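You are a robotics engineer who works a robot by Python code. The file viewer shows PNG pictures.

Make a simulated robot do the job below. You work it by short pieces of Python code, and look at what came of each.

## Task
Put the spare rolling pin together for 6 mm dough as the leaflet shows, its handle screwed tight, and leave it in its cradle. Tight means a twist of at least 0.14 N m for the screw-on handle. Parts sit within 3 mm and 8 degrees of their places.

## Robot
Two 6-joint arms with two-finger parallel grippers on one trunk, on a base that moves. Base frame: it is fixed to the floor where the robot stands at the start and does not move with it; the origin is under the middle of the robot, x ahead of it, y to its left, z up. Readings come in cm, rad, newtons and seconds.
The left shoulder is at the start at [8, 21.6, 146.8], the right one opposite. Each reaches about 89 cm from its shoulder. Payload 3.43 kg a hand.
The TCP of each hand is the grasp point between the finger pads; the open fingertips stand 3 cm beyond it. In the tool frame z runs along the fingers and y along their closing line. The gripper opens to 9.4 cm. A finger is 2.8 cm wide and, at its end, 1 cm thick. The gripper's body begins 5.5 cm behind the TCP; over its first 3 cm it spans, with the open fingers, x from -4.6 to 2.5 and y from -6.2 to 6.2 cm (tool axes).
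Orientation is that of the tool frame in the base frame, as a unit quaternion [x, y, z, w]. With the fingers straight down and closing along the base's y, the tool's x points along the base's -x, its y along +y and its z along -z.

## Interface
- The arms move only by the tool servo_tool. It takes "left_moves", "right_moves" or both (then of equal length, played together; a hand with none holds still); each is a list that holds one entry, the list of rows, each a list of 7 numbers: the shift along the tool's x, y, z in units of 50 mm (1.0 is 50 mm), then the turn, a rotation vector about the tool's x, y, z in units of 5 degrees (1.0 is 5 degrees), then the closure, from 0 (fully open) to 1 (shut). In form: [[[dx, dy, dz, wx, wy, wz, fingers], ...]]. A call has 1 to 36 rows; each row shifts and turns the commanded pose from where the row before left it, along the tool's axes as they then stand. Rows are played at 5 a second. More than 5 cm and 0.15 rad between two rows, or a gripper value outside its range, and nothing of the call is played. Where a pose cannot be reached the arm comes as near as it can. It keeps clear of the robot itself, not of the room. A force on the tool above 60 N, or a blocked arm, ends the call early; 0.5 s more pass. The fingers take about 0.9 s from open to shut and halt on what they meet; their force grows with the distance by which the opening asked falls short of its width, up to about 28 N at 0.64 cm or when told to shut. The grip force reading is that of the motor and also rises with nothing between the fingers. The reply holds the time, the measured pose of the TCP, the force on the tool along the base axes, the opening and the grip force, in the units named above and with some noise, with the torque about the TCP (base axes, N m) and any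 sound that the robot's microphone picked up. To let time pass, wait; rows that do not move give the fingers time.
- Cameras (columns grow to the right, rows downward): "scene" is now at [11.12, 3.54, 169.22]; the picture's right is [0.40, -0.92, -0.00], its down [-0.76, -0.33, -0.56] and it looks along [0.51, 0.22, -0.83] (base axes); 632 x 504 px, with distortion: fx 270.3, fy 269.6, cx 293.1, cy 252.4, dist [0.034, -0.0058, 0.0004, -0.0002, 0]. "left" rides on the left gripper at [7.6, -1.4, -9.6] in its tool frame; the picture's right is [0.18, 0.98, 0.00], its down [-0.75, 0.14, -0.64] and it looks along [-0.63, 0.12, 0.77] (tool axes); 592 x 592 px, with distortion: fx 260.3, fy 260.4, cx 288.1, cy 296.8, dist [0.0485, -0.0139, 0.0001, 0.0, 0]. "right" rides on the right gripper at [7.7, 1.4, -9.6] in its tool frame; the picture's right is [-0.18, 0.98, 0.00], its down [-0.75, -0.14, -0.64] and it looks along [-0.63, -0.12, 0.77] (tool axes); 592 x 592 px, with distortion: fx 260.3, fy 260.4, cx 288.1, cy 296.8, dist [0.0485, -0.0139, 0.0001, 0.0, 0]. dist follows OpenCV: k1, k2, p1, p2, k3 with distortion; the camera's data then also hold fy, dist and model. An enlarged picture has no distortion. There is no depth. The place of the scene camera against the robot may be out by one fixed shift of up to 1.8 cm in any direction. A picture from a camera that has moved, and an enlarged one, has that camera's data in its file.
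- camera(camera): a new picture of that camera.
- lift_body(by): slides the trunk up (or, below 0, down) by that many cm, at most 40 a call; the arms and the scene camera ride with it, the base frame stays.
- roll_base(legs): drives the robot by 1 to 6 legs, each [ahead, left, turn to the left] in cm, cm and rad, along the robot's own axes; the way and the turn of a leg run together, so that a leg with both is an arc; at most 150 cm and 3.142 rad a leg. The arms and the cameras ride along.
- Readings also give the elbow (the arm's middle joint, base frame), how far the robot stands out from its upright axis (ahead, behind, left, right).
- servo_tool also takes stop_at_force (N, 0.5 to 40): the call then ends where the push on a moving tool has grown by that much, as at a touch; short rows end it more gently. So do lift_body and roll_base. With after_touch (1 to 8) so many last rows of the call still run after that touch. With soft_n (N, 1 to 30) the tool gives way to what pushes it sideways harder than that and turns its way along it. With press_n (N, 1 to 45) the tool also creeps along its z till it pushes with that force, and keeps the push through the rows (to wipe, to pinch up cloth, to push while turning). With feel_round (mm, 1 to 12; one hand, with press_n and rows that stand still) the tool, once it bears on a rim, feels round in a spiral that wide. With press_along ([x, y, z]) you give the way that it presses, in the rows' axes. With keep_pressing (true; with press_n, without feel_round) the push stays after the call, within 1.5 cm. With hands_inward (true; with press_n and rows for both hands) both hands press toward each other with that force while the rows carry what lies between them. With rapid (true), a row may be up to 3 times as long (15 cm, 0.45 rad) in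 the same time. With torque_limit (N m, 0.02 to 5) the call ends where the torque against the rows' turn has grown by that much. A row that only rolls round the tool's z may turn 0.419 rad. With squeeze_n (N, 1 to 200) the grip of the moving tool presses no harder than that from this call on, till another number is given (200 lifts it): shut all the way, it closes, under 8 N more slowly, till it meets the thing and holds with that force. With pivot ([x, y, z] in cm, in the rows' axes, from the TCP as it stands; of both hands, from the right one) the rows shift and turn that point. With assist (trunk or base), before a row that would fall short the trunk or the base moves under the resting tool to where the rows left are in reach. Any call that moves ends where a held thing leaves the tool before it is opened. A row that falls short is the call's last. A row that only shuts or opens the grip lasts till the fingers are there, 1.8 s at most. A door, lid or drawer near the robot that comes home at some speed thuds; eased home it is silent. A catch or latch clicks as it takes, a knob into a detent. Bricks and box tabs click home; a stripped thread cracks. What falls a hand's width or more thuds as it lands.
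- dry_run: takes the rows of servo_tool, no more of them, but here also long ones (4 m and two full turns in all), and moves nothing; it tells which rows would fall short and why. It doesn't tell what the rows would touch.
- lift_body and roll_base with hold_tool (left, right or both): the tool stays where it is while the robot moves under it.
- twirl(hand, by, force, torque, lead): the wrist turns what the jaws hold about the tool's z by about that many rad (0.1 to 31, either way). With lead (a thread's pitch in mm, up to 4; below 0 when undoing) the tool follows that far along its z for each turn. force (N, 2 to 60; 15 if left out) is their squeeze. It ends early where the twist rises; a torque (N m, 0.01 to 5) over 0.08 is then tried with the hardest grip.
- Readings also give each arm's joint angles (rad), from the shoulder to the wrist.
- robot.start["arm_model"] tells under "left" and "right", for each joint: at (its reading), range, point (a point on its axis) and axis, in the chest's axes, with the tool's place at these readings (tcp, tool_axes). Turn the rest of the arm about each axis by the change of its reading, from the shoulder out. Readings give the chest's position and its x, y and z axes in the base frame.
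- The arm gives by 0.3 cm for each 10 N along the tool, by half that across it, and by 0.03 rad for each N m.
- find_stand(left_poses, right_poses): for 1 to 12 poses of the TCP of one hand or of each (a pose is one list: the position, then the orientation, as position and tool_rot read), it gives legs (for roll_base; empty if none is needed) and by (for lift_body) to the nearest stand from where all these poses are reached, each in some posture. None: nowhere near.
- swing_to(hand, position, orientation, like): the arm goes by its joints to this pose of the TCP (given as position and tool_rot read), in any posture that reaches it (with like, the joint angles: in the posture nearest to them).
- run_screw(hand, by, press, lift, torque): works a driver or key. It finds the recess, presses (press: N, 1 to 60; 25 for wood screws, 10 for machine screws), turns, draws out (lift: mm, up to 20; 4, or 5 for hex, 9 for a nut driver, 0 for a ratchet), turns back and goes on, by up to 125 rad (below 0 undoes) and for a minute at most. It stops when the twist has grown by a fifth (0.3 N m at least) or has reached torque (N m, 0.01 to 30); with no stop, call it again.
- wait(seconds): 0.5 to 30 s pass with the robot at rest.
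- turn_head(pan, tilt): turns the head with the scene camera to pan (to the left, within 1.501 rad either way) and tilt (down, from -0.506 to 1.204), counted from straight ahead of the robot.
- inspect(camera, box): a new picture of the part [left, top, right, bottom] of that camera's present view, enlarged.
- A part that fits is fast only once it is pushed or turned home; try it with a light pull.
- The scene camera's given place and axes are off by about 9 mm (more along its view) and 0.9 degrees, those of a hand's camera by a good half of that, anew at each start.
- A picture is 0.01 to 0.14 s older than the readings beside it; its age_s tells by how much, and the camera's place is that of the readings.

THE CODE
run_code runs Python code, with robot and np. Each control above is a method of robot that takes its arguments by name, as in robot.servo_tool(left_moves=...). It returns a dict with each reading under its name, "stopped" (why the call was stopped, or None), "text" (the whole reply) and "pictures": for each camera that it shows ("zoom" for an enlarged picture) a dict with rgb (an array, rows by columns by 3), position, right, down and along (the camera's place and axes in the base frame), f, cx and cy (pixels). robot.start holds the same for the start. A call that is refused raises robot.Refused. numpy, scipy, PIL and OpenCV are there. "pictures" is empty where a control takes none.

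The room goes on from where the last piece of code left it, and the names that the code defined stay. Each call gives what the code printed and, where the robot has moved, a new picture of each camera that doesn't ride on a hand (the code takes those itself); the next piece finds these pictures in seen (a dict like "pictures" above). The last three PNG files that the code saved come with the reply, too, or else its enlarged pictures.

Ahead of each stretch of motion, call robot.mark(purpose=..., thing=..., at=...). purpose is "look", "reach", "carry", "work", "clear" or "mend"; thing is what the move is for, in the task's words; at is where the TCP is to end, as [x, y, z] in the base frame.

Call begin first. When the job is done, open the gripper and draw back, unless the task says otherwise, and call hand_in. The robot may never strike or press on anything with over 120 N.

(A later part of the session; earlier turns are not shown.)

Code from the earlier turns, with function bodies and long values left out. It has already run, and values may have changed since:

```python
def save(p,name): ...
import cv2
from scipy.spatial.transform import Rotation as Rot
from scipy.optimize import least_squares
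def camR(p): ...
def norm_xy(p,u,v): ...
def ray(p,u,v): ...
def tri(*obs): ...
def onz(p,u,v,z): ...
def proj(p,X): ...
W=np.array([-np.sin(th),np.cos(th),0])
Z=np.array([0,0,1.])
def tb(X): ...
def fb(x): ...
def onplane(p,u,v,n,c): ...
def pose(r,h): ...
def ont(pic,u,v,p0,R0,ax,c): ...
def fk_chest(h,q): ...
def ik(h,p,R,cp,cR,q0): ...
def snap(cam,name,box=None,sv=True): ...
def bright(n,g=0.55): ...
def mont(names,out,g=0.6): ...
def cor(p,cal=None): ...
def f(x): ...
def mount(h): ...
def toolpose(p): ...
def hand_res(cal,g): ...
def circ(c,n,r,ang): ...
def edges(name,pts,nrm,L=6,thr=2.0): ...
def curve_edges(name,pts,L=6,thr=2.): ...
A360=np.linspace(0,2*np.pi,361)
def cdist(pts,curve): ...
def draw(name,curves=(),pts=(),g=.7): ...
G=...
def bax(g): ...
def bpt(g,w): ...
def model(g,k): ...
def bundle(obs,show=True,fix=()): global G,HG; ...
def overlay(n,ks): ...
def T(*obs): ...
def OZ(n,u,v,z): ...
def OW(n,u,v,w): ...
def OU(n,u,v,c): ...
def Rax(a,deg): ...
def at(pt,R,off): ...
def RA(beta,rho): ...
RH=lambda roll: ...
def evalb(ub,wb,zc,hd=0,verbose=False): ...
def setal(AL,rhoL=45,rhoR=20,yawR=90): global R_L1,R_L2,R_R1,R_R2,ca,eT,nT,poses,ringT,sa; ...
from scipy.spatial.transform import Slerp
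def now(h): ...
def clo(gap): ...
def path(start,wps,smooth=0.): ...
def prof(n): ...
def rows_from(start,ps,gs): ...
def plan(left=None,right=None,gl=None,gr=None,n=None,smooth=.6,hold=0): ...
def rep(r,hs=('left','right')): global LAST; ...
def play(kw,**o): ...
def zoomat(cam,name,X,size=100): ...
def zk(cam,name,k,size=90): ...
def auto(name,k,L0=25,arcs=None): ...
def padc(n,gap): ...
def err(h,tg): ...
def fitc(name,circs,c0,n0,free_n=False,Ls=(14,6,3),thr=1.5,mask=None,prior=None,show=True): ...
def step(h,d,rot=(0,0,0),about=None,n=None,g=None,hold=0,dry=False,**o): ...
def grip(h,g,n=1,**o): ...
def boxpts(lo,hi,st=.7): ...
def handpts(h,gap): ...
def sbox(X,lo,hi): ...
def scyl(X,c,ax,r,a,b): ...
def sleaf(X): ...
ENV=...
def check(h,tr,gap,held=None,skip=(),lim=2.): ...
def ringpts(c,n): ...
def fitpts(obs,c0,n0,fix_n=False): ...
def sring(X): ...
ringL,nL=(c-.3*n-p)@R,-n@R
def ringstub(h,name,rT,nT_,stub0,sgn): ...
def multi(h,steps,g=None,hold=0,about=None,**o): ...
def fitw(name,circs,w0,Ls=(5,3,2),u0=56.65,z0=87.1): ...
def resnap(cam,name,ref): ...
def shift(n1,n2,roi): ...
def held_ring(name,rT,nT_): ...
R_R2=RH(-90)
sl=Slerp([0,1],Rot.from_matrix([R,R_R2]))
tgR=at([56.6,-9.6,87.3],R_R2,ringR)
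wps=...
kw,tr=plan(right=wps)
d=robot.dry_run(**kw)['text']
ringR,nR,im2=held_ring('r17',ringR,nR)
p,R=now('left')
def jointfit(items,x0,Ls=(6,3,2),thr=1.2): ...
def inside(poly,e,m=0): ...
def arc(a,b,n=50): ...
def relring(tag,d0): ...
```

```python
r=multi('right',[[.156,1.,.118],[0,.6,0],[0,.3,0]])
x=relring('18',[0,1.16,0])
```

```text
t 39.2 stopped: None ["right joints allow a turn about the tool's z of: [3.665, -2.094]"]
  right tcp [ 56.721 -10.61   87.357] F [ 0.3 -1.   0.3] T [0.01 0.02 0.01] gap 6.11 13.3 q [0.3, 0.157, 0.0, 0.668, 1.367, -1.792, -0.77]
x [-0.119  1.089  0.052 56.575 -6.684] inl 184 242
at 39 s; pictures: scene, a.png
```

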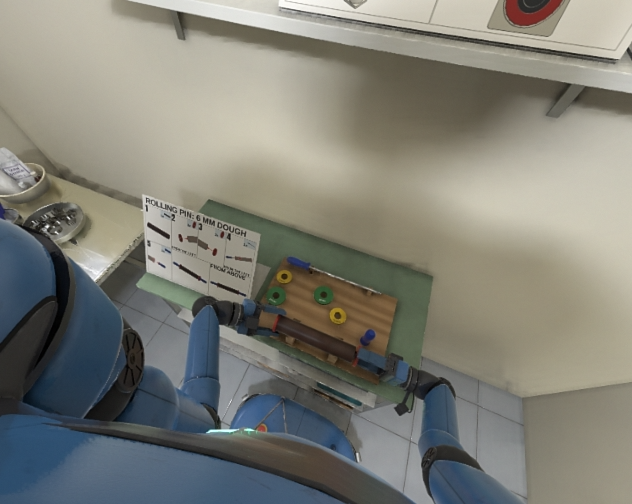

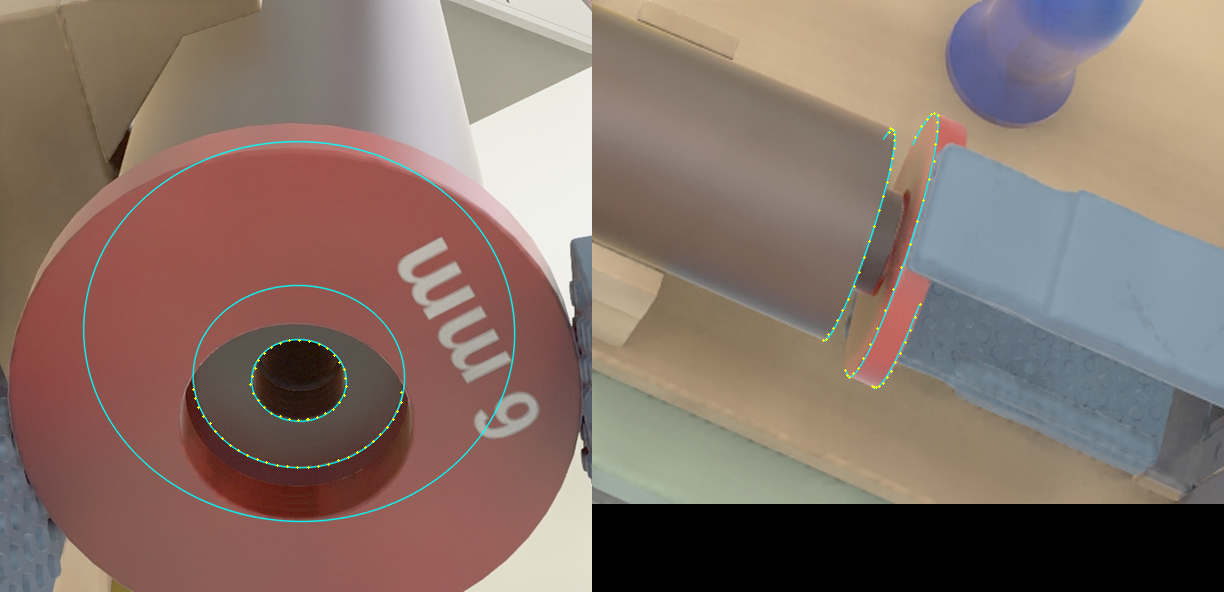

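```python
r=multi('right',[[-.12,.05,.05]])
x=relring('19',[0,1.04,0])
if abs(x[0])<.065 and abs(x[2])<.065:
    robot.mark(purpose='work',thing='right 6 mm ring',at=(now('right')[0]+.75*W).tolist())
    r=multi('right',[[x[0],.06,x[2]],[0,.25,0],[0,.2,0],[0,x[1]-.3-.51-.1,0],[0,.07,0],[0,.07,0]],stop_at_force=3)
    print('left F',tb(r['left_ft_force']))
    x=relring('20',[0,.32,0]);ringR2,nR2,_=held_ring('r20',ringR,nR)
```

```text
t 39.6 stopped: None ["right joints allow a turn about the tool's z of: [3.665, -2.269]"]
  right tcp [ 56.589 -10.44   87.401] F [-0.2 -0.6  0.6] T [-0.   -0.01  0.02] gap 6.11 13.8 q [0.3, 0.148, 0.0, 0.686, 1.368, -1.792, -0.761]
x [ 0.005  1.034 -0.005 56.576 -6.684] inl 184 247
t 41.0 stopped: None ["right joints allow a turn about the tool's z of: [3.665, -2.269]"]
  right tcp [56.76  -9.842 87.231] F [ 0.3 -1.6  0. ] T [-0.02  0.03  0.02] gap 6.11 14.0 q [0.278, 0.145, 0.0, 0.689, 1.382, -1.777, -0.757]
left F [-0.11   1.483 -0.2  ]
x [ 0.003  0.359  0.039 56.589 -6.688] inl 172 223
r20 c [56.709 -7.427 87.235] n [ 0.008 -1.     0.   ] inl 212 / 242
in tool [0.05  0.001 2.715] [ 0.007 -0.002  1.   ]
at 41 s; pictures: scene, a.png
```

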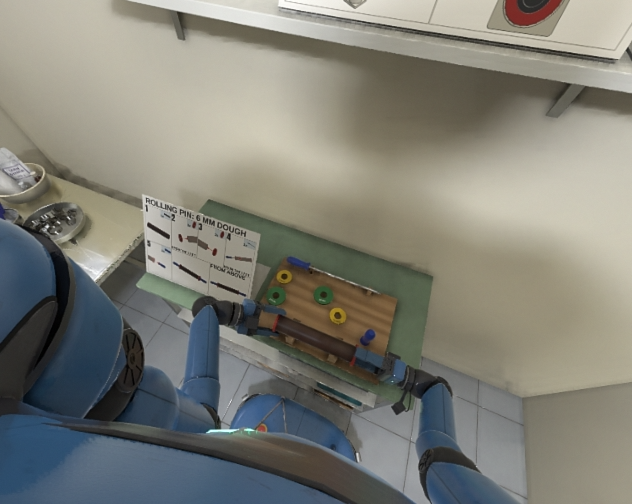

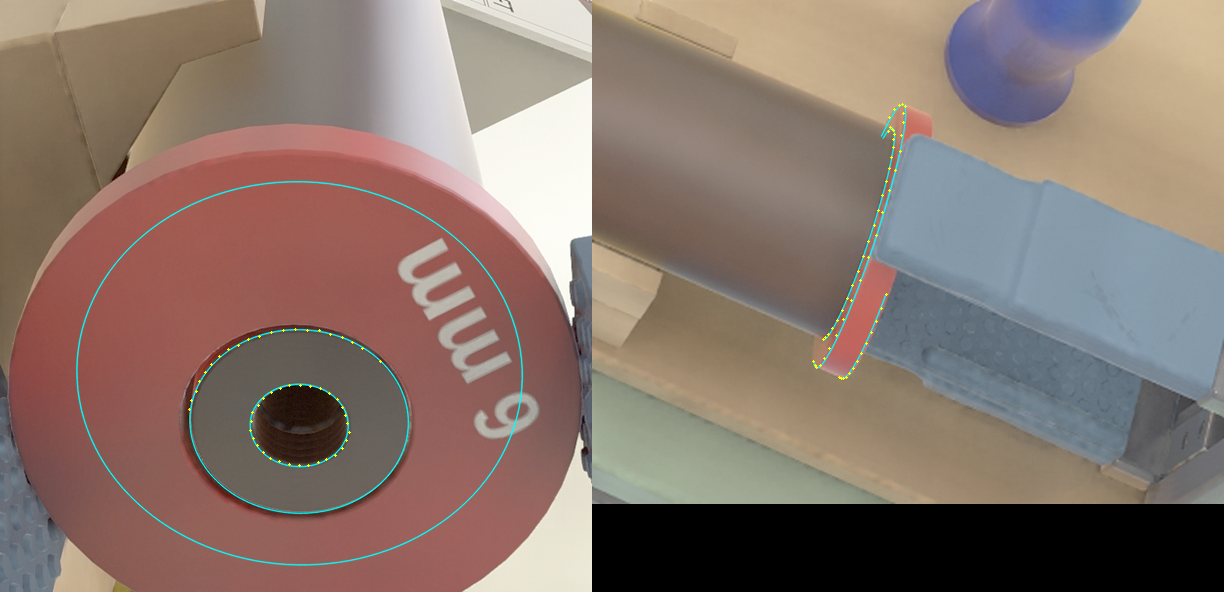

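```python
snap('scene','s21',[180,225,275,310],0)
zoomat('scene','s21a',fb([[81,26,84.3],[81,-11,84.3]]),40)
mont(['s21','s21a'],'a.png',.9)
mont([cv2.resize(bright('l2')[120:340,440:592],None,fx=3,fy=3,interpolation=cv2.INTER_CUBIC),cv2.resize(bright('l1')[240:400,480:592],None,fx=4,fy=4,interpolation=cv2.INTER_CUBIC)],'b.png')
```

```text
at 41 s; pictures: a.png, b.png
```

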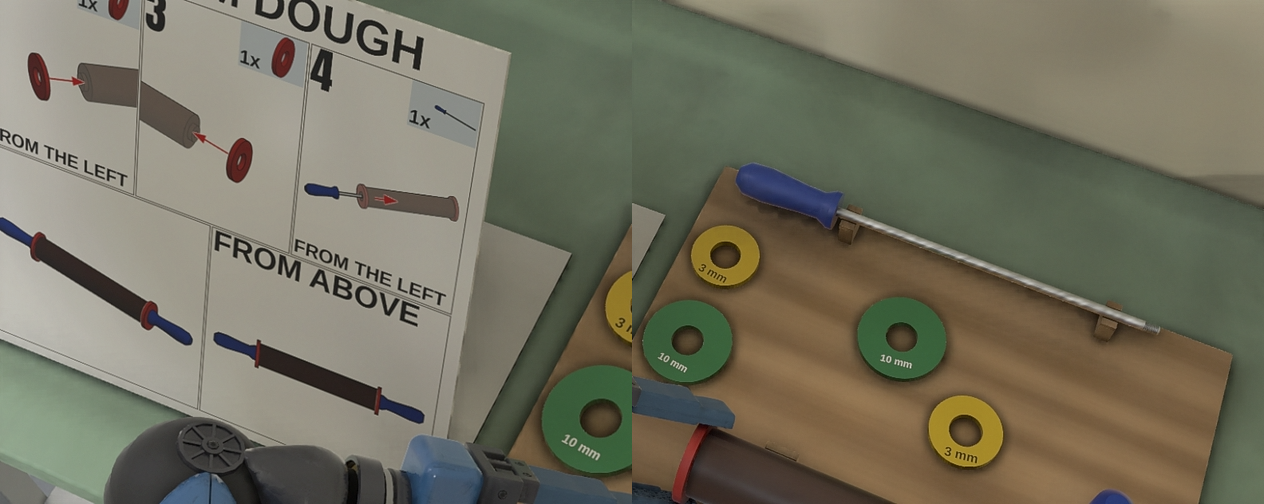

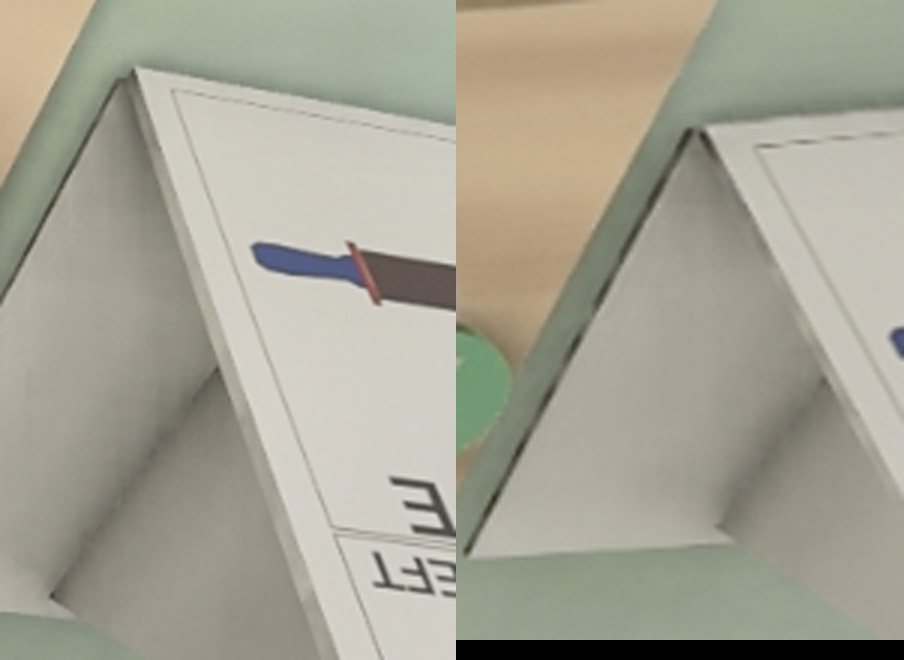

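```python
LP=[T(('l_d',103,83),('s_leaf3',476,463),('l2',440+172/3-.33,120+89/3-.33),('l1',480+(756-456)/4-.37,240+147/4-.37)),
T(('l_d',171,375),('s_leaf3',468,297),('s21',451,315),('l2',440+332/3-.33,120+526/3-.33)),
T(('l_d',498,36),('s_leaf3',268,443),('s21',199,410)),
T(('l_d',495,351),('s_leaf3',249,274),('s21',211,226)),
T(('s_leaf3',473,57),('s21',511,52),('r17',585,130)),
T(('l_d',75,73),('s_leaf3',489,474),('l2',440+135/3-.33,120+66/3-.33))]
for a in LP: print(a)
X=np.array([a[0] for a in LP]);A=np.c_[np.ones(len(X)),X[:,1]-30,X[:,2]-80.2];co=np.linalg.lstsq(A,X[:,0],rcond=None)[0];print(co,A@co-X[:,0])
print('bottom edge at z of corner',[OZ('l_d',591,10,LP[-1][0][2]),OZ('s_leaf2',85,335,LP[-1][0][2]),OZ('l_d',498,36,LP[0][0][2]),OZ('l_d',495,351,LP[1][0][2])])
print('axle root',T(('l_ax',125,293),('s21a',206,211),('l2_f',285,537),('s_c',165,220)),'tip',T(('s21a',529,330),('s_ax',502,287),('l2',18,321)),'end',T(('l_ax',496,271),('l2_f',504,562),('s21a',106,175)))
```

```text
(array([58.112, 30.842, 81.045]), [0.11, 0.17, 0.07, 0.08])
(array([64.735, 31.025, 92.217]), [0.08, 0.05, 0.06, 0.02])
(array([57.632, 45.668, 81.386]), [0.05, 0.08, 0.08])
(array([68.665, 49.671, 85.255]), [1.18, 0.43, 1.3])
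(array([ 72.735,  30.156, 106.491]), [0.06, 0.18, 0.22])
(array([57.766, 29.851, 80.507]), [0.09, 0.07, 0.05])
[56.845  0.271  0.623] [-0.512 -0.125  4.205 -3.331  0.533 -0.77 ]
bottom edge at z of corner [array([57.207, 49.594, 80.507]), array([56.766, 71.747, 80.507]), array([57.699, 46.019, 81.045]), array([64.677, 41.435, 92.217])]
axle root (array([81.025, 16.328, 84.178]), [0.1, 0.05, 0.04, 0.06]) tip (array([ 81.187, -10.454,  84.101]), [0.04, 0.08, 0.04]) end (array([80.977, 25.353, 84.13 ]), [0.03, 0.06, 0.09])
at 41 s; pictures: none, as the robot has not moved
```

```python
def sleaf(X):
    u=X[:,0]+(X[:,1]-30)*.03
    q=np.c_[-(u-57.55)*.861+(X[:,2]-80.2)*.508,29.7-X[:,1],X[:,1]-74,X[:,2]-107,u-75];return np.linalg.norm(np.maximum(q,0),axis=1)+np.minimum(q.max(1),0)
ENV['leaf']=sleaf
ENV['red']=lambda X:np.minimum(scyl(X,[56.63,87.25],1,3.1,17.36,18),scyl(X,[56.63,87.25],1,3.1,-7.35,-6.7))
axT=np.array([0,0,.45])
for rho in (38,42,46,50,55):
    print(rho)
    for w in (53,38,24.5): check('left',[at([56.63,w,87.3],RA(0,rho),axT)],2.9,lim=2.5)
```

```text
38
left 1 {('fing', 'leaf'): (0.41, 0)} q [ 1.117  0.019  0.     1.456  0.63  -1.219 -2.833]
left 1 {('fing', 'leaf'): (0.79, 0)} q [ 0.828 -0.323  0.     1.778  0.553 -1.041 -2.582]
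left 1 {('fing', 'board'): (2.2, 0)} q [ 0.222 -0.511  0.     1.897  0.2   -0.744 -1.894]
42
left 1 {('fing', 'leaf'): (0.51, 0)} q [ 1.146  0.011  0.     1.434  0.714 -1.195 -2.902]
left 1 {('fing', 'leaf'): (0.89, 0)} q [ 0.865 -0.337  0.     1.757  0.65  -1.    -2.677]
left 1 {('fing', 'board'): (2.19, 0)} q [ 0.238 -0.532  0.     1.876  0.265 -0.643 -1.962]
46
left 1 {('fing', 'leaf'): (0.62, 0)} q [ 1.174  0.007  0.     1.406  0.801 -1.176 -2.975]
left 1 {('fing', 'leaf'): (1.01, 0)} q [ 0.902 -0.347  0.     1.731  0.754 -0.968 -2.781]
left 1 {('fing', 'board'): (2.2, 0)} q [ 0.256 -0.548  0.     1.85   0.358 -0.544 -2.059]
50
left 1 {('fing', 'leaf'): (0.75, 0)} q [ 1.188  0.001  0.     1.394  0.862 -1.162 -3.002]
left 1 {('fing', 'leaf'): (1.14, 0)} q [ 0.939 -0.353  0.     1.699  0.865 -0.946 -2.891]
left 1 {('fing', 'board'): (2.22, 0)} q [ 0.275 -0.56   0.     1.819  0.493 -0.453 -2.199]
55
left 1 {('fing', 'leaf'): (0.94, 0)} q [ 1.196 -0.009  0.     1.393  0.917 -1.147 -3.002]
left 1 {('fing', 'leaf'): (1.32, 0)} q [ 0.971 -0.356  0.     1.663  0.986 -0.931 -3.002]
left 1 {('fing', 'board'): (2.27, 0)} q [ 0.3   -0.569  0.     1.772  0.76  -0.358 -2.473]
at 41 s; pictures: none, as the robot has not moved
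```

```python
p,R=now('left');R_A=RA(0,0);sl=Slerp([0,1],Rot.from_matrix([R,R_A]))
tgA=at([81.03,22.9,84.25+4.2],R_A,axT)
wps=[(p+fb([0,2.8,.3]),R),(p+fb([.3,2.5,6]),sl(.3).as_matrix()),(fb([64,16.5,95.5]),RA(0,12)),(fb([78.5,17,93]),R_A),tgA]
kw,tr=plan(left=wps,gl=clo(7.4),smooth=.4);d=robot.dry_run(**kw)['text'];print(d);check('left',tr['left'],7.4,lim=3)
```

```text
every row is in reach
left 17 {('fing', 'board'): (1.77, 0), ('fing', 'table'): (2.87, 0), ('fing', 'barrel'): (0.97, 0), ('fing', 'red'): (0.22, 1), ('cam', 'leaf'): (1.67, 14), ('fing', 'axle'): (2.34, 15)} q [ 0.037  0.551  0.     0.871  0.    -1.422 -1.607]
at 41 s; pictures: scene
```

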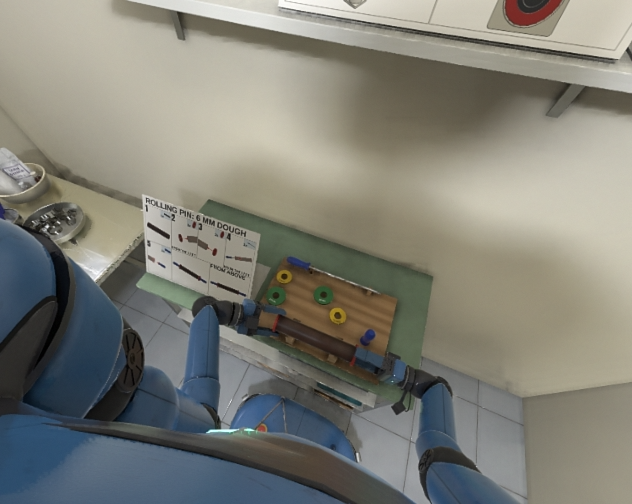

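```python
robot.mark(purpose='clear',thing='left 6 mm ring',at=(p+2.5*W).tolist())
r=grip('left',clo(7.7))
r=multi('left',[[0,.8,0],[0,1.5,.15]])
snap('left','l22',[175,175,400,400],0);zoomat('scene','s22',fb([[56.7,18,87.1]]),45);mont(['l22','s22'],'a.png')
out=fitw('s22',[(0,3.1),(.6,3.1)],17.4)
p,R=now('left')
wps=[(p+fb([.5,.3,5]),sl(.3).as_matrix()),(fb([64,16.5,95.5]),RA(0,12)),(fb([79.5,16.5,93]),R_A),tgA]
kw,tr=plan(left=wps,gl=clo(5.2),smooth=.5);d=robot.dry_run(**kw)['text'];print(d);check('left',tr['left'],5.2,lim=3)
```

```text
t 41.8 stopped: None ["left joints allow a turn about the tool's z of: [0.349, -5.585]"]
  left tcp [55.927 19.267 88.142] F [1.  0.6 0.5] T [-0.02  0.01 -0.01] gap 7.65 0.1 q [0.614, -0.211, 0.0, 1.489, 1.047, -1.609, -2.651]
t 42.6 stopped: None ["left joints allow a turn about the tool's z of: [0.175, -5.585]"]
  left tcp [55.851 21.337 88.224] F [-0.2  0.6 -0.4] T [-0.04  0.    0.  ] gap 7.65 0.1 q [0.686, -0.176, 0.0, 1.463, 1.026, -1.672, -2.679]
s22 c [56.575 17.433 87.1  ] n [-0.  1.  0.] inl 137 / 205
every row is in reach
left 17 {('fing', 'board'): (2.69, 0), ('fing', 'barrel'): (0.64, 0), ('fing', 'red'): (0.04, 0), ('cam', 'leaf'): (2.1, 14), ('fing', 'axle'): (1.41, 16)} q [ 0.036  0.55   0.     0.873 -0.    -1.423 -1.606]
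at 43 s; pictures: scene, a.png
```

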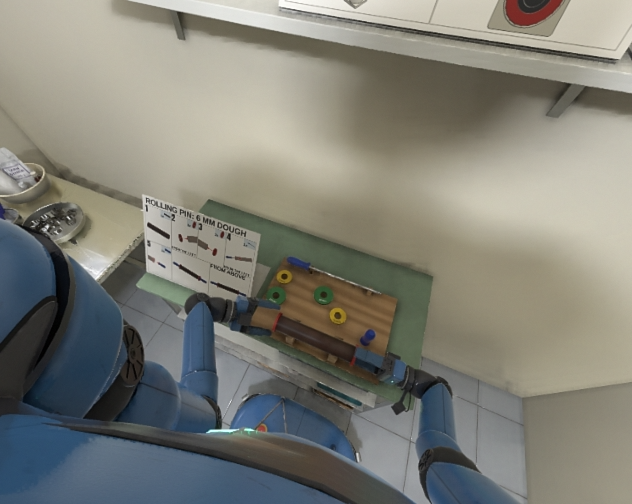

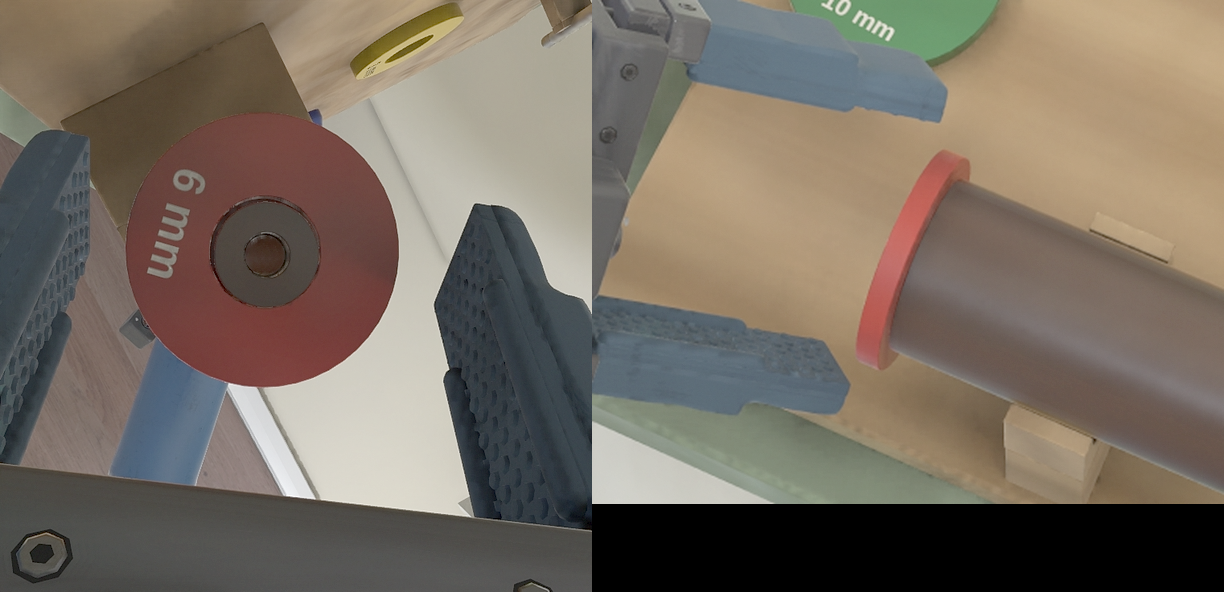

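```python
wps=[(p+fb([0,1.6,1.2]),sl(.03).as_matrix()),(p+fb([.5,1.5,6]),sl(.3).as_matrix()),(fb([64,16.5,96]),RA(0,12)),(fb([79.5,16.5,93]),R_A),tgA]
kw,tr=plan(left=wps,smooth=.4)
for row in kw['left_moves'][0][10:]: row[6]=clo(5.2)
d=robot.dry_run(**kw)['text'];print(d);check('left',tr['left'],7.7,lim=3)
assert d.startswith('every')
robot.mark(purpose='reach',thing='axle with fixed handle',at=(tgA[0]-4.2*Z).tolist())
r=play(kw);err('left',tgA)
snap('left','l23',[180,150,400,370],0);snap('left','l23f',None,0)
PROF=np.array([[0,1.6],[.5,1.6],[1.4,1.13],[3,1.2],[6.2,1.47],[8,1.38],[8.8,.8]])
def hsil(name,root,ax,prof=PROF):
    p=cor(name);o=p['position'];s=np.cross(ax,root-o);s/=np.linalg.norm(s);out=[]
    d=o-root;d=d-ax*(d@ax);D=np.linalg.norm(d);d/=D
    for sg in(-1,1): out.append(proj(p,np.array([root+ax*a+r*(sg*s*np.sqrt(1-(r/D)**2)+d*r/D) for a,r in prof])))
    return out
mont([draw('l23',hsil('l23',fb([81.03,16.4,84.25]),W)),'l23f'],'a.png')
```

```text
every row is in reach
left 17 {('fing', 'board'): (2.07, 0), ('fing', 'barrel'): (1.54, 6), ('fing', 'red'): (0.71, 6), ('cam', 'leaf'): (2.1, 14), ('fing', 'axle'): (2.5, 16)} q [ 0.036  0.55   0.     0.873 -0.    -1.423 -1.606]
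t 46.4 stopped: None ["left joints allow a turn about the tool's z of: [1.396, -4.538]"]
  left tcp [81.003 23.04  88.959] F [-0.4 -0.2 -0.9] T [-0.02  0.01 -0.03] gap 5.17 0.1 q [0.037, 0.552, 0.0, 0.873, 0.003, -1.424, -1.607]
  err pos [-0.027  0.14   0.059] rot deg [-0.054 -0.083  0.044]
at 46 s; pictures: scene, a.png
```

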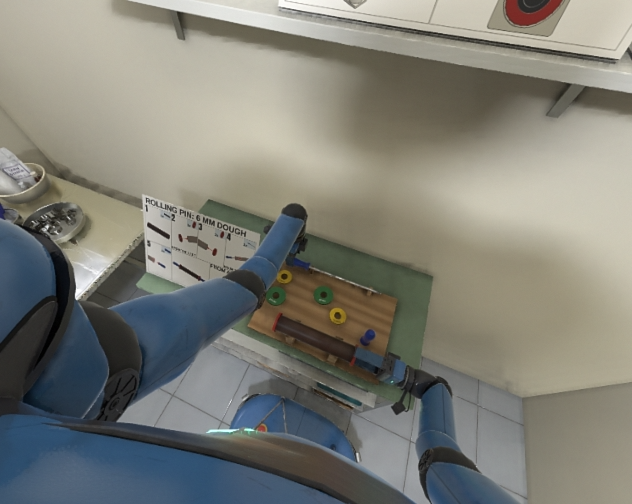

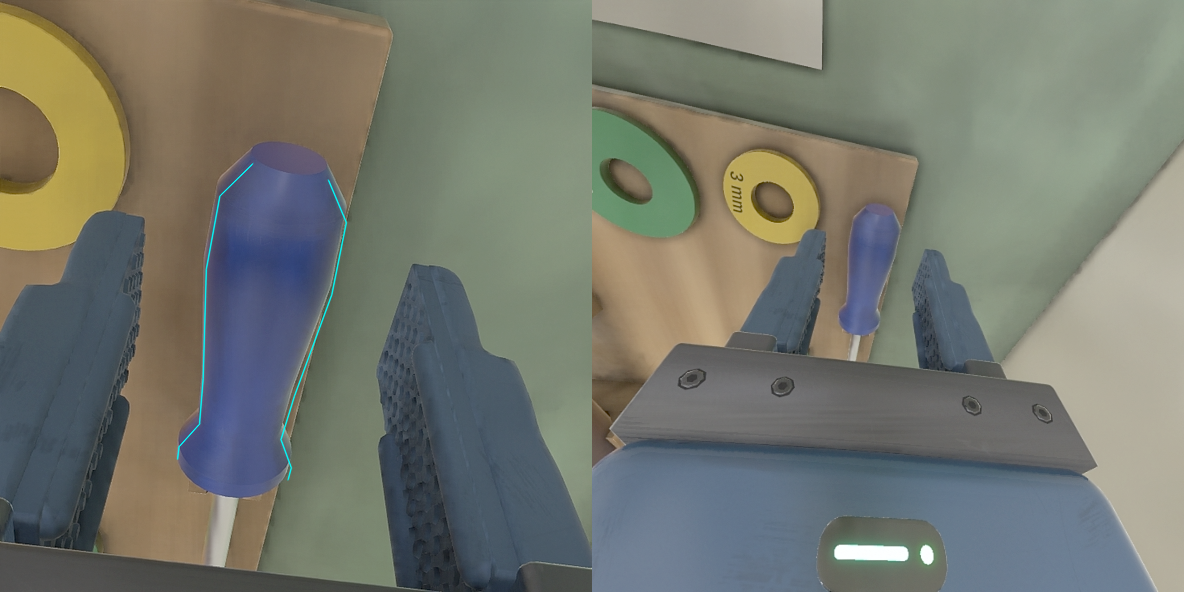

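```python
print('yellow edge',OZ('l23',125,150,82.15),OZ('l23',122,180,82.15))
ce,_=fitpts([('l23',0,.8,[(251,153),(327,165),(288,142),(291,174)]),('l23',-9,1.6,[(228,497),(200,489),(268,491)]),('l23',-8.6,1.6,[(177,445),(289,458)])],fb([81,25.4,84.25]),W,True)
print(OZ('l23',289,158,84.25),OZ('l23',216,560,84.25))
ENV['rings']=lambda X:np.min([scyl(X,c,2,r,81,82.15) for c,r in(([66.7,23.2],3.5),([73.7,7.9],3.5),([68.4,.85],2.8),([74.7,23.6],2.8))],0)
```

```text
yellow edge [77.311 24.137 82.15 ] [77.268 23.389 82.15 ]
c [80.978 25.318 83.845] n [-0.  1.  0.] res [-0.6 -1.  -1.1 -1.3  0.9 -0.5  0.3 -0.7 -0.5]
[80.953 25.457 84.25 ] [81.062 11.936 84.25 ]
at 46 s; pictures: none, as the robot has not moved
```

```python
zoomat('scene','s23',fb([[81,18,84.3],[81,-11,84.3]]),40)
r=multi('left',[[-.02,-.05,-1.2,0,0,.3],[0,0,-1.5],[0,0,-1.],[0,0,-.35],[0,0,-.15]],g=clo(4.3),stop_at_force=4)
r=grip('left',1,squeeze_n=200)
snap('left','l24',[180,160,400,380],0);zoomat('scene','s24',fb([[81,18,84.3],[81,-11,84.3]]),40)
mont(['l24','s24'],'a.png')
```

```text
t 48.7 stopped: None ["left joints allow a turn about the tool's z of: [1.396, -4.538]"]
  left tcp [80.925 22.892 84.92 ] F [-0.4  0.   0.3] T [ 0.    0.   -0.01] gap 4.25 0.0 q [0.035, 0.639, 0.0, 0.578, 0.002, -1.216, -1.604]
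t 49.5 stopped: None ["left joints allow a turn about the tool's z of: [1.396, -4.538]"]
  left tcp [80.936 22.879 84.911] F [-0.8  0.6  0.3] T [ 0.01 -0.    0.01] gap 3.09 27.8 q [0.033, 0.641, 0.0, 0.572, 0.002, -1.215, -1.602]
at 50 s; pictures: scene, a.png
```

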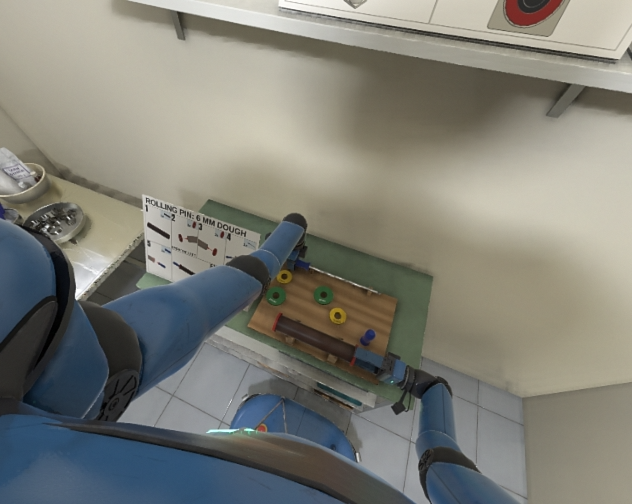

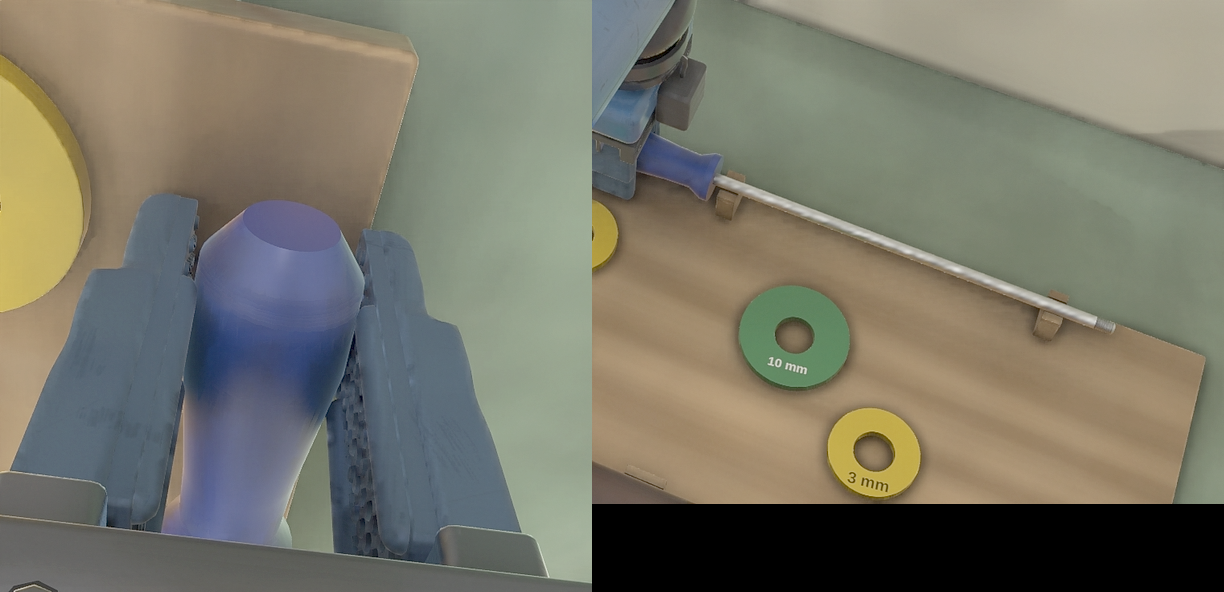

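```python
def hend(name):
    p,R=toolpose(name)
    c,n,cs,E=fitc(name,[(0,.8)],p+R@hE,R[:,0],False,Ls=(8,4,2),show=False,prior=lambda c,n:np.array([((c-p)@R[:,0]-2.45)*20]*20));print('handle end in tool',(c-p)@R);return cs
p,R=toolpose('l24');hE=(onplane(cor('l24'),293,225,R[:,0],p@R[:,0]+2.45)-p)@R;print(hE);hend('l24')
print('tip shift',shift('s23','s24',(495,310,530,340)),'root',shift('s23','s24',(100,150,135,200)))
robot.mark(purpose='carry',thing='axle with fixed handle',at=at([56.63,52.5,87.3],RA(0,44),axT)[0].tolist())
r=multi('left',[[0,0,.5],[0,0,1],[0,-.3,1]])
snap('left','l25',[180,160,400,380],0);zoomat('scene','s25',fb([[81,18,84.3],[81,-11,84.3]]),40)
cs=hend('l25');print(shift('l24','l25',(235,195,350,260)))
snap('right','r25',None,0)
mont([draw('l25',cs),'s25'],'a.png');mont(['r25'],'b.png')
```

```text
[2.45  0.005 0.713]
handle end in tool [ 2.482 -0.018  0.67 ]
tip shift (array([-0.143,  1.245]), 0.9512441754341125) root (array([ 0.059, -0.662]), 0.939549446105957)
t 50.5 stopped: None ["left joints allow a turn about the tool's z of: [1.396, -4.538]"]
  left tcp [81.105 22.661 87.477] F [ 0.9  0.3 -1.5] T [ 0.1  -0.03  0.02] gap 3.09 28.4 q [0.028, 0.572, 0.0, 0.784, 0.0, -1.356, -1.597]
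handle end in tool [ 2.456 -0.019  0.554]
(array([-38.074, 176.203]), 0.4587402939796448)
at 50 s; pictures: scene, a.png, b.png
```

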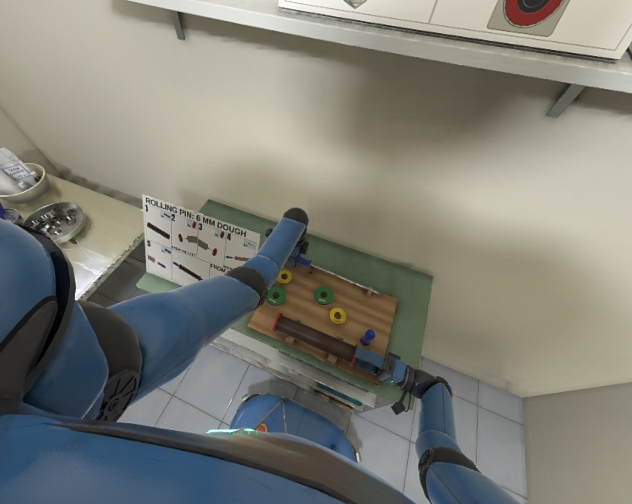

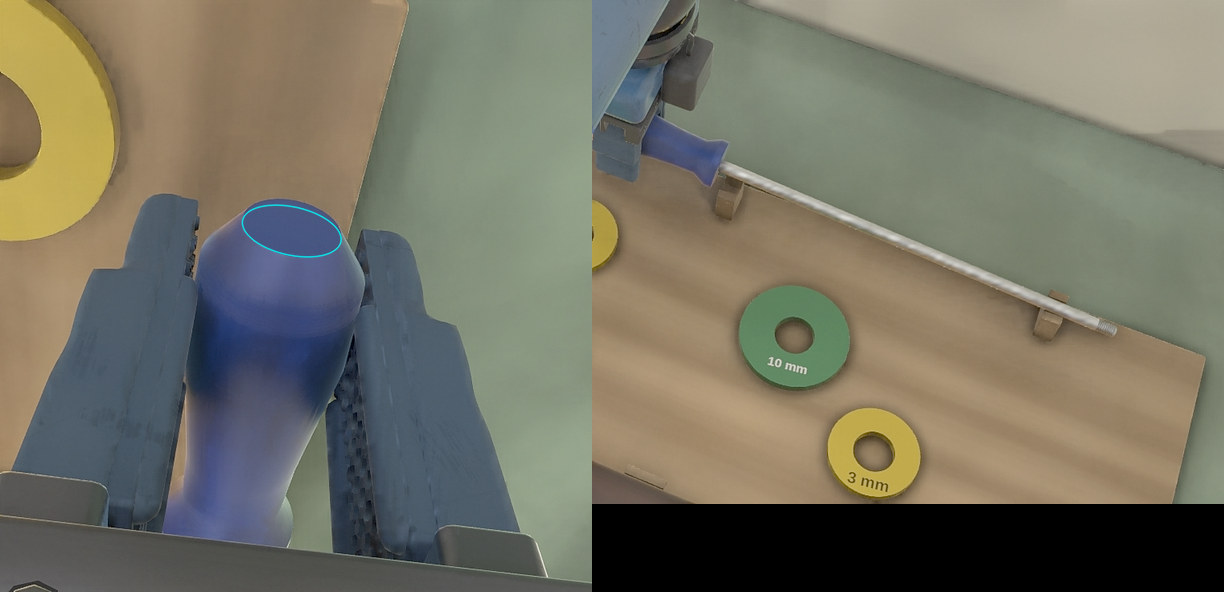

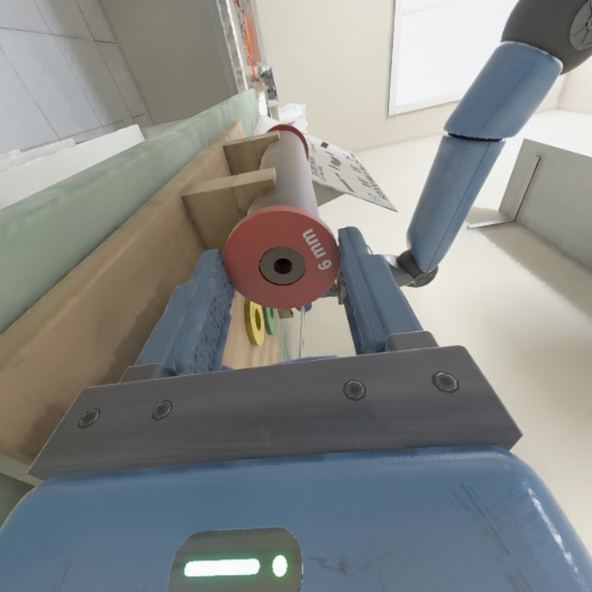

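```python
rodT=np.array([0,0,2.25])
for be in (28,32,36):
    print('beta',be)
    check('left',[at([81.07,11.5,84.22],RA(be,0),rodT)],2.2,lim=3)
    for rho in (25,35,45):
        for w in (41,21):
            tg=at([56.63,w,87.3],RA(be,rho),rodT);print(rho,w,end=' ');check('left',[tg],.7,lim=2.5)
```

```text
beta 28
left 1 {('fing', 'board'): (1.31, 0), ('fing', 'table'): (2.41, 0), ('fing', 'rings'): (2.88, 0), ('fing', 'axle'): (0.02, 0)} q [ 0.022  0.686  0.     0.45   0.528 -1.2   -1.803]
25 41 left 1 {('fing', 'leaf'): (2.17, 0)} q [ 0.99   0.039  0.     1.487  0.614 -1.722 -2.637]
25 21 left 1 {('fing', 'barrel'): (1.31, 0), ('fing', 'red'): (1.36, 0)} q [ 0.486 -0.342  0.     1.845  0.64  -1.405 -2.244]
35 41 left 1 {('fing', 'leaf'): (2.25, 0)} q [ 1.063  0.003  0.     1.471  0.74  -1.664 -2.791]
35 21 left 1 {('fing', 'barrel'): (1.31, 0), ('fing', 'red'): (1.36, 0)} q [ 0.557 -0.402  0.     1.831  0.768 -1.284 -2.456]
45 41 left 1 {('fing', 'leaf'): (2.39, 0)} q [ 1.132 -0.015  0.     1.419  0.872 -1.624 -2.961]
45 21 left 1 {('fing', 'barrel'): (1.31, 0), ('fing', 'red'): (1.36, 0)} q [ 0.636 -0.442  0.     1.782  0.931 -1.201 -2.707]
beta 32
left 1 {('fing', 'board'): (1.26, 0), ('fing', 'table'): (2.36, 0), ('fing', 'rings'): (2.92, 0), ('fing', 'axle'): (0.02, 0), ('fore', 'leaf'): (1.86, 0)} q [ 0.048  0.786  0.     0.218  0.628 -1.119 -1.932]
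25 41 left 1 {('fing', 'leaf'): (2.13, 0)} q [ 1.003  0.081  0.     1.414  0.642 -1.766 -2.66 ]
25 21 left 1 {('fing', 'barrel'): (1.31, 0), ('fing', 'red'): (1.36, 0)} q [ 0.531 -0.312  0.     1.8    0.697 -1.466 -2.296]
35 41 left 1 {('fing', 'leaf'): (2.21, 0)} q [ 1.07   0.048  0.     1.399  0.759 -1.714 -2.812]
35 21 left 1 {('fing', 'barrel'): (1.31, 0), ('fing', 'red'): (1.36, 0)} q [ 0.601 -0.368  0.     1.786  0.815 -1.363 -2.505]
45 41 left 1 {('fing', 'leaf'): (2.34, 0)} q [ 1.134  0.032  0.     1.347  0.882 -1.679 -2.98 ]
45 21 left 1 {('fing', 'barrel'): (1.31, 0), ('fing', 'red'): (1.36, 0)} q [ 0.676 -0.404  0.     1.739  0.961 -1.295 -2.745]
beta 36
left 1 {('fing', 'board'): (1.21, 0), ('fing', 'table'): (2.31, 0), ('fing', 'rings'): (2.94, 0), ('fing', 'axle'): (0.02, 0), ('cam', 'axle'): (2.21, 0), ('fore', 'leaf'): (0.81, 0)} q [ 0.07   0.775  0.     0.218  0.696 -1.134 -1.985]
25 41 left 1 {('fing', 'leaf'): (2.09, 0)} q [ 1.013  0.124  0.     1.334  0.667 -1.806 -2.683]
25 21 left 1 {('fing', 'barrel'): (1.32, 0), ('fing', 'red'): (1.37, 0)} q [ 0.569 -0.281  0.     1.75   0.748 -1.525 -2.341]
35 41 left 1 {('fing', 'leaf'): (2.17, 0)} q [ 1.075  0.095  0.     1.319  0.776 -1.76  -2.835]
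35 21 left 1 {('fing', 'barrel'): (1.32, 0), ('fing', 'red'): (1.37, 0)} q [ 0.636 -0.331  0.     1.737  0.856 -1.437 -2.546]
45 41 left 1 {('fing', 'leaf'): (2.3, 0)} q [ 1.134  0.081  0.     1.268  0.89  -1.728 -3.002]
45 21 left 1 {('fing', 'barrel'): (1.32, 0), ('fing', 'red'): (1.37, 0)} q [ 0.707 -0.363  0.     1.692  0.986 -1.38  -2.774]
at 50 s; pictures: none, as the robot has not moved
```

```python
print('rod dia',OZ('l23',209,530,84.2),OZ('l23',235,533,84.2))
robot.mark(purpose='mend',thing='axle with fixed handle',at=at([81.07,10.4,84.2],RA(0,0),[0,0,2.])[0].tolist())
r=multi('left',[[0,.3,-1],[0,0,-1],[0,0,-.35],[0,0,-.15]],stop_at_force=4)
zoomat('scene','s26',fb([[81,18,84.3],[81,-11,84.3]]),40)
print('tip shift',shift('s23','s26',(495,310,530,340)),'root',shift('s23','s26',(100,150,135,200)))
mont(['s23','s26'],'a.png')
```

```text
rod dia [80.671 13.339 84.2  ] [81.49  13.341 84.2  ]
t 52.6 stopped: stopped in row 4 (left hand): the force on the tool changed by as much as was asked; the commanded pose now lies on the row's line, as far along as the tool got ["left joints allow a turn about the tool's z of: [1.396, -4.538]", "stopped in row 4 (left hand): the force on the tool changed by as much as was asked; the commanded pose now lies on the row's line, as far along as the tool got"]
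  left tcp [81.021 22.863 84.928] F [ 0.3  0.2 -0.4] T [-0.08  0.   -0.03] gap 3.03 27.9 q [0.031, 0.635, 0.0, 0.588, -0.002, -1.223, -1.6]
tip shift (array([0.538, 1.415]), 0.9194087386131287) root (array([ 0.79 , -0.094]), 0.9490624070167542)
at 53 s; pictures: scene, a.png
```

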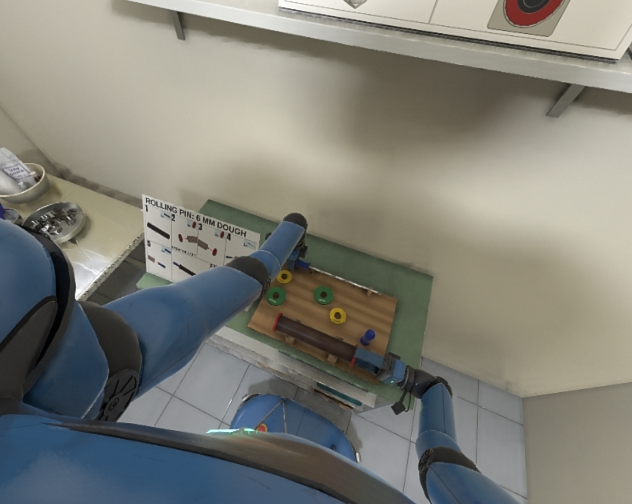

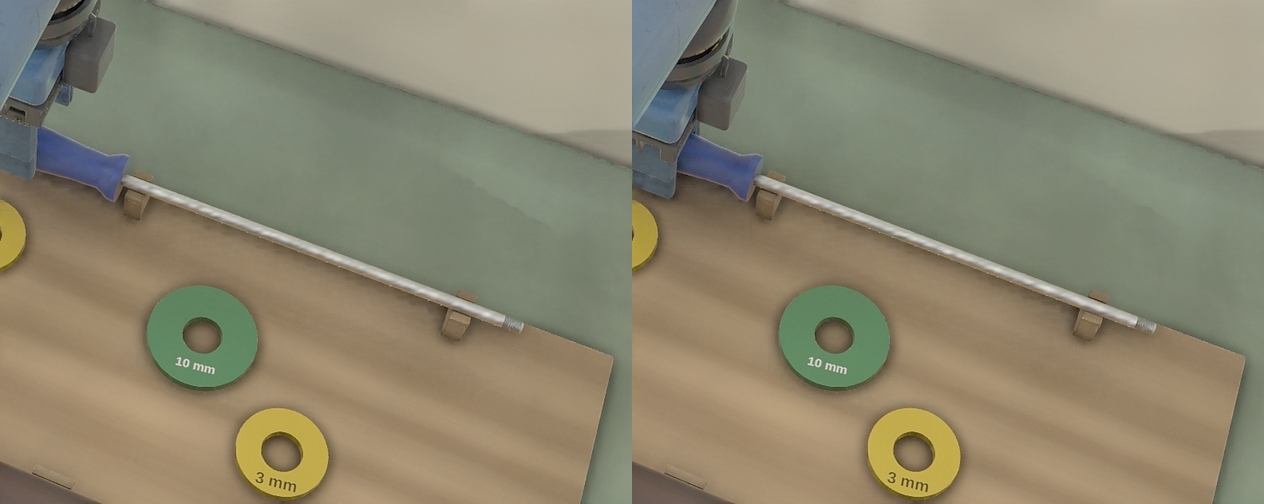

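```python
r=grip('left',clo(4.8))
rodT=np.array([0,0,2.])
tgA=at([81.08,10.2,84.2],Rax(Z,.3)@RA(0,0),rodT)
p,R=now('left')
kw,tr=plan(left=[(p+fb([0,-2,1.3]),R),tgA],smooth=.2);d=robot.dry_run(**kw)['text'];print(d)
assert d.startswith('every')
r=play(kw);err('left',tgA)
snap('left','l27',[130,30,470,370],0)
def rsil(name,a,b,r=.4):
    L=np.linalg.norm(b-a);return hsil(name,a,(b-a)/L,[[s,r] for s in np.linspace(0,L,60)])
mont([draw('l27',hsil('l27',fb([81.03,16.4,84.2]),W)+rsil('l27',fb([81.03,16.4,84.2]),fb([81.18,-10.3,84.2])))],'a.png')
```

```text
t 53.1 stopped: None ["left joints allow a turn about the tool's z of: [1.396, -4.538]"]
  left tcp [81.033 22.868 84.89 ] F [ 0.5 -0.4 -0.6] T [-0.01  0.04  0.03] gap 4.85 0.0 q [0.031, 0.639, 0.0, 0.578, -0.002, -1.22, -1.6]
every row is in reach
t 54.9 stopped: None ["left joints allow a turn about the tool's z of: [1.571, -4.363]"]
  left tcp [81.126 10.129 86.282] F [ 0.2 -0.8 -0.4] T [ 0.01  0.03 -0.01] gap 4.85 0.1 q [-0.202, 0.667, 0.0, 0.574, 0.003, -1.237, -1.36]
  err pos [ 0.046 -0.071  0.082] rot deg [-0.161 -0.035  0.154]
at 55 s; pictures: scene, a.png
```

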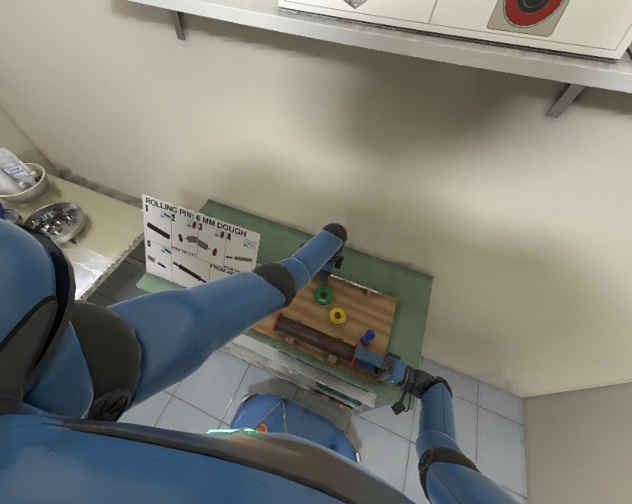

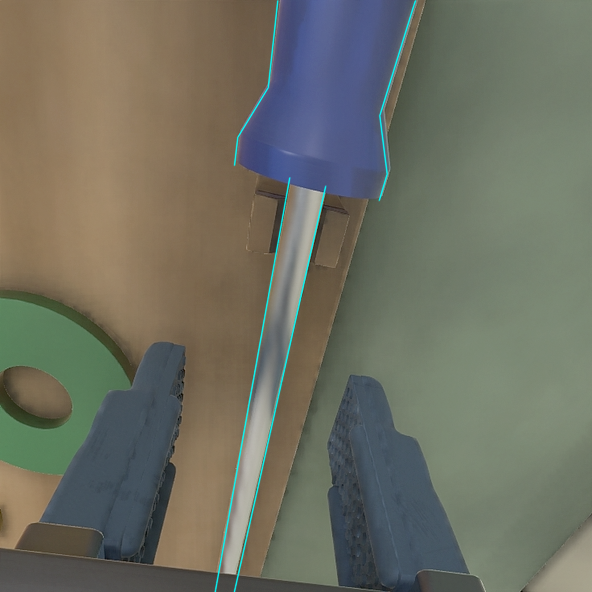

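```python
r=grip('left',1,squeeze_n=22)
snap('left','l28',[200,0,440,240],0)
robot.mark(purpose='carry',thing='axle with fixed handle',at=at([56.63,40,87.3],RA(0,25),rodT)[0].tolist())
r=multi('left',[[0,0,.5],[0,0,1],[0,0,1]])
snap('left','l29',[200,0,440,240],0);zoomat('scene','s29',fb([[81,26,84.3],[81,-11,84.3]]),40)
print(shift('l28','l29',(170,150,420,330)))
zoomat('right','r29',fb([[81,-10,86.7],[81,8,86.7]]),70)
mont(['l28','l29'],'a.png');mont([draw(n,rsil(n,fb([81.03,16.4,86.7]),fb([81.18,-10.35,86.7]))) for n in('s29','r29')],'b.png')
```

```text
t 57.1 stopped: None ["left joints allow a turn about the tool's z of: [1.571, -4.363]"]
  left tcp [81.11  10.243 86.321] F [-0.3 -0.6  0.3] T [ 0.02 -0.01  0.01] gap 0.75 22.9 q [-0.202, 0.668, 0.0, 0.572, 0.003, -1.239, -1.36]
t 58.2 stopped: None ["left joints allow a turn about the tool's z of: [1.571, -4.363]"]
  left tcp [81.073 10.333 88.822] F [-0.4  0.  -1.4] T [ 0.02 -0.01  0.  ] gap 0.75 23.6 q [-0.201, 0.606, 0.0, 0.773, 0.003, -1.379, -1.36]
(array([ 0.008, -0.058]), 0.7744086384773254)
at 58 s; pictures: scene, a.png, b.png
```

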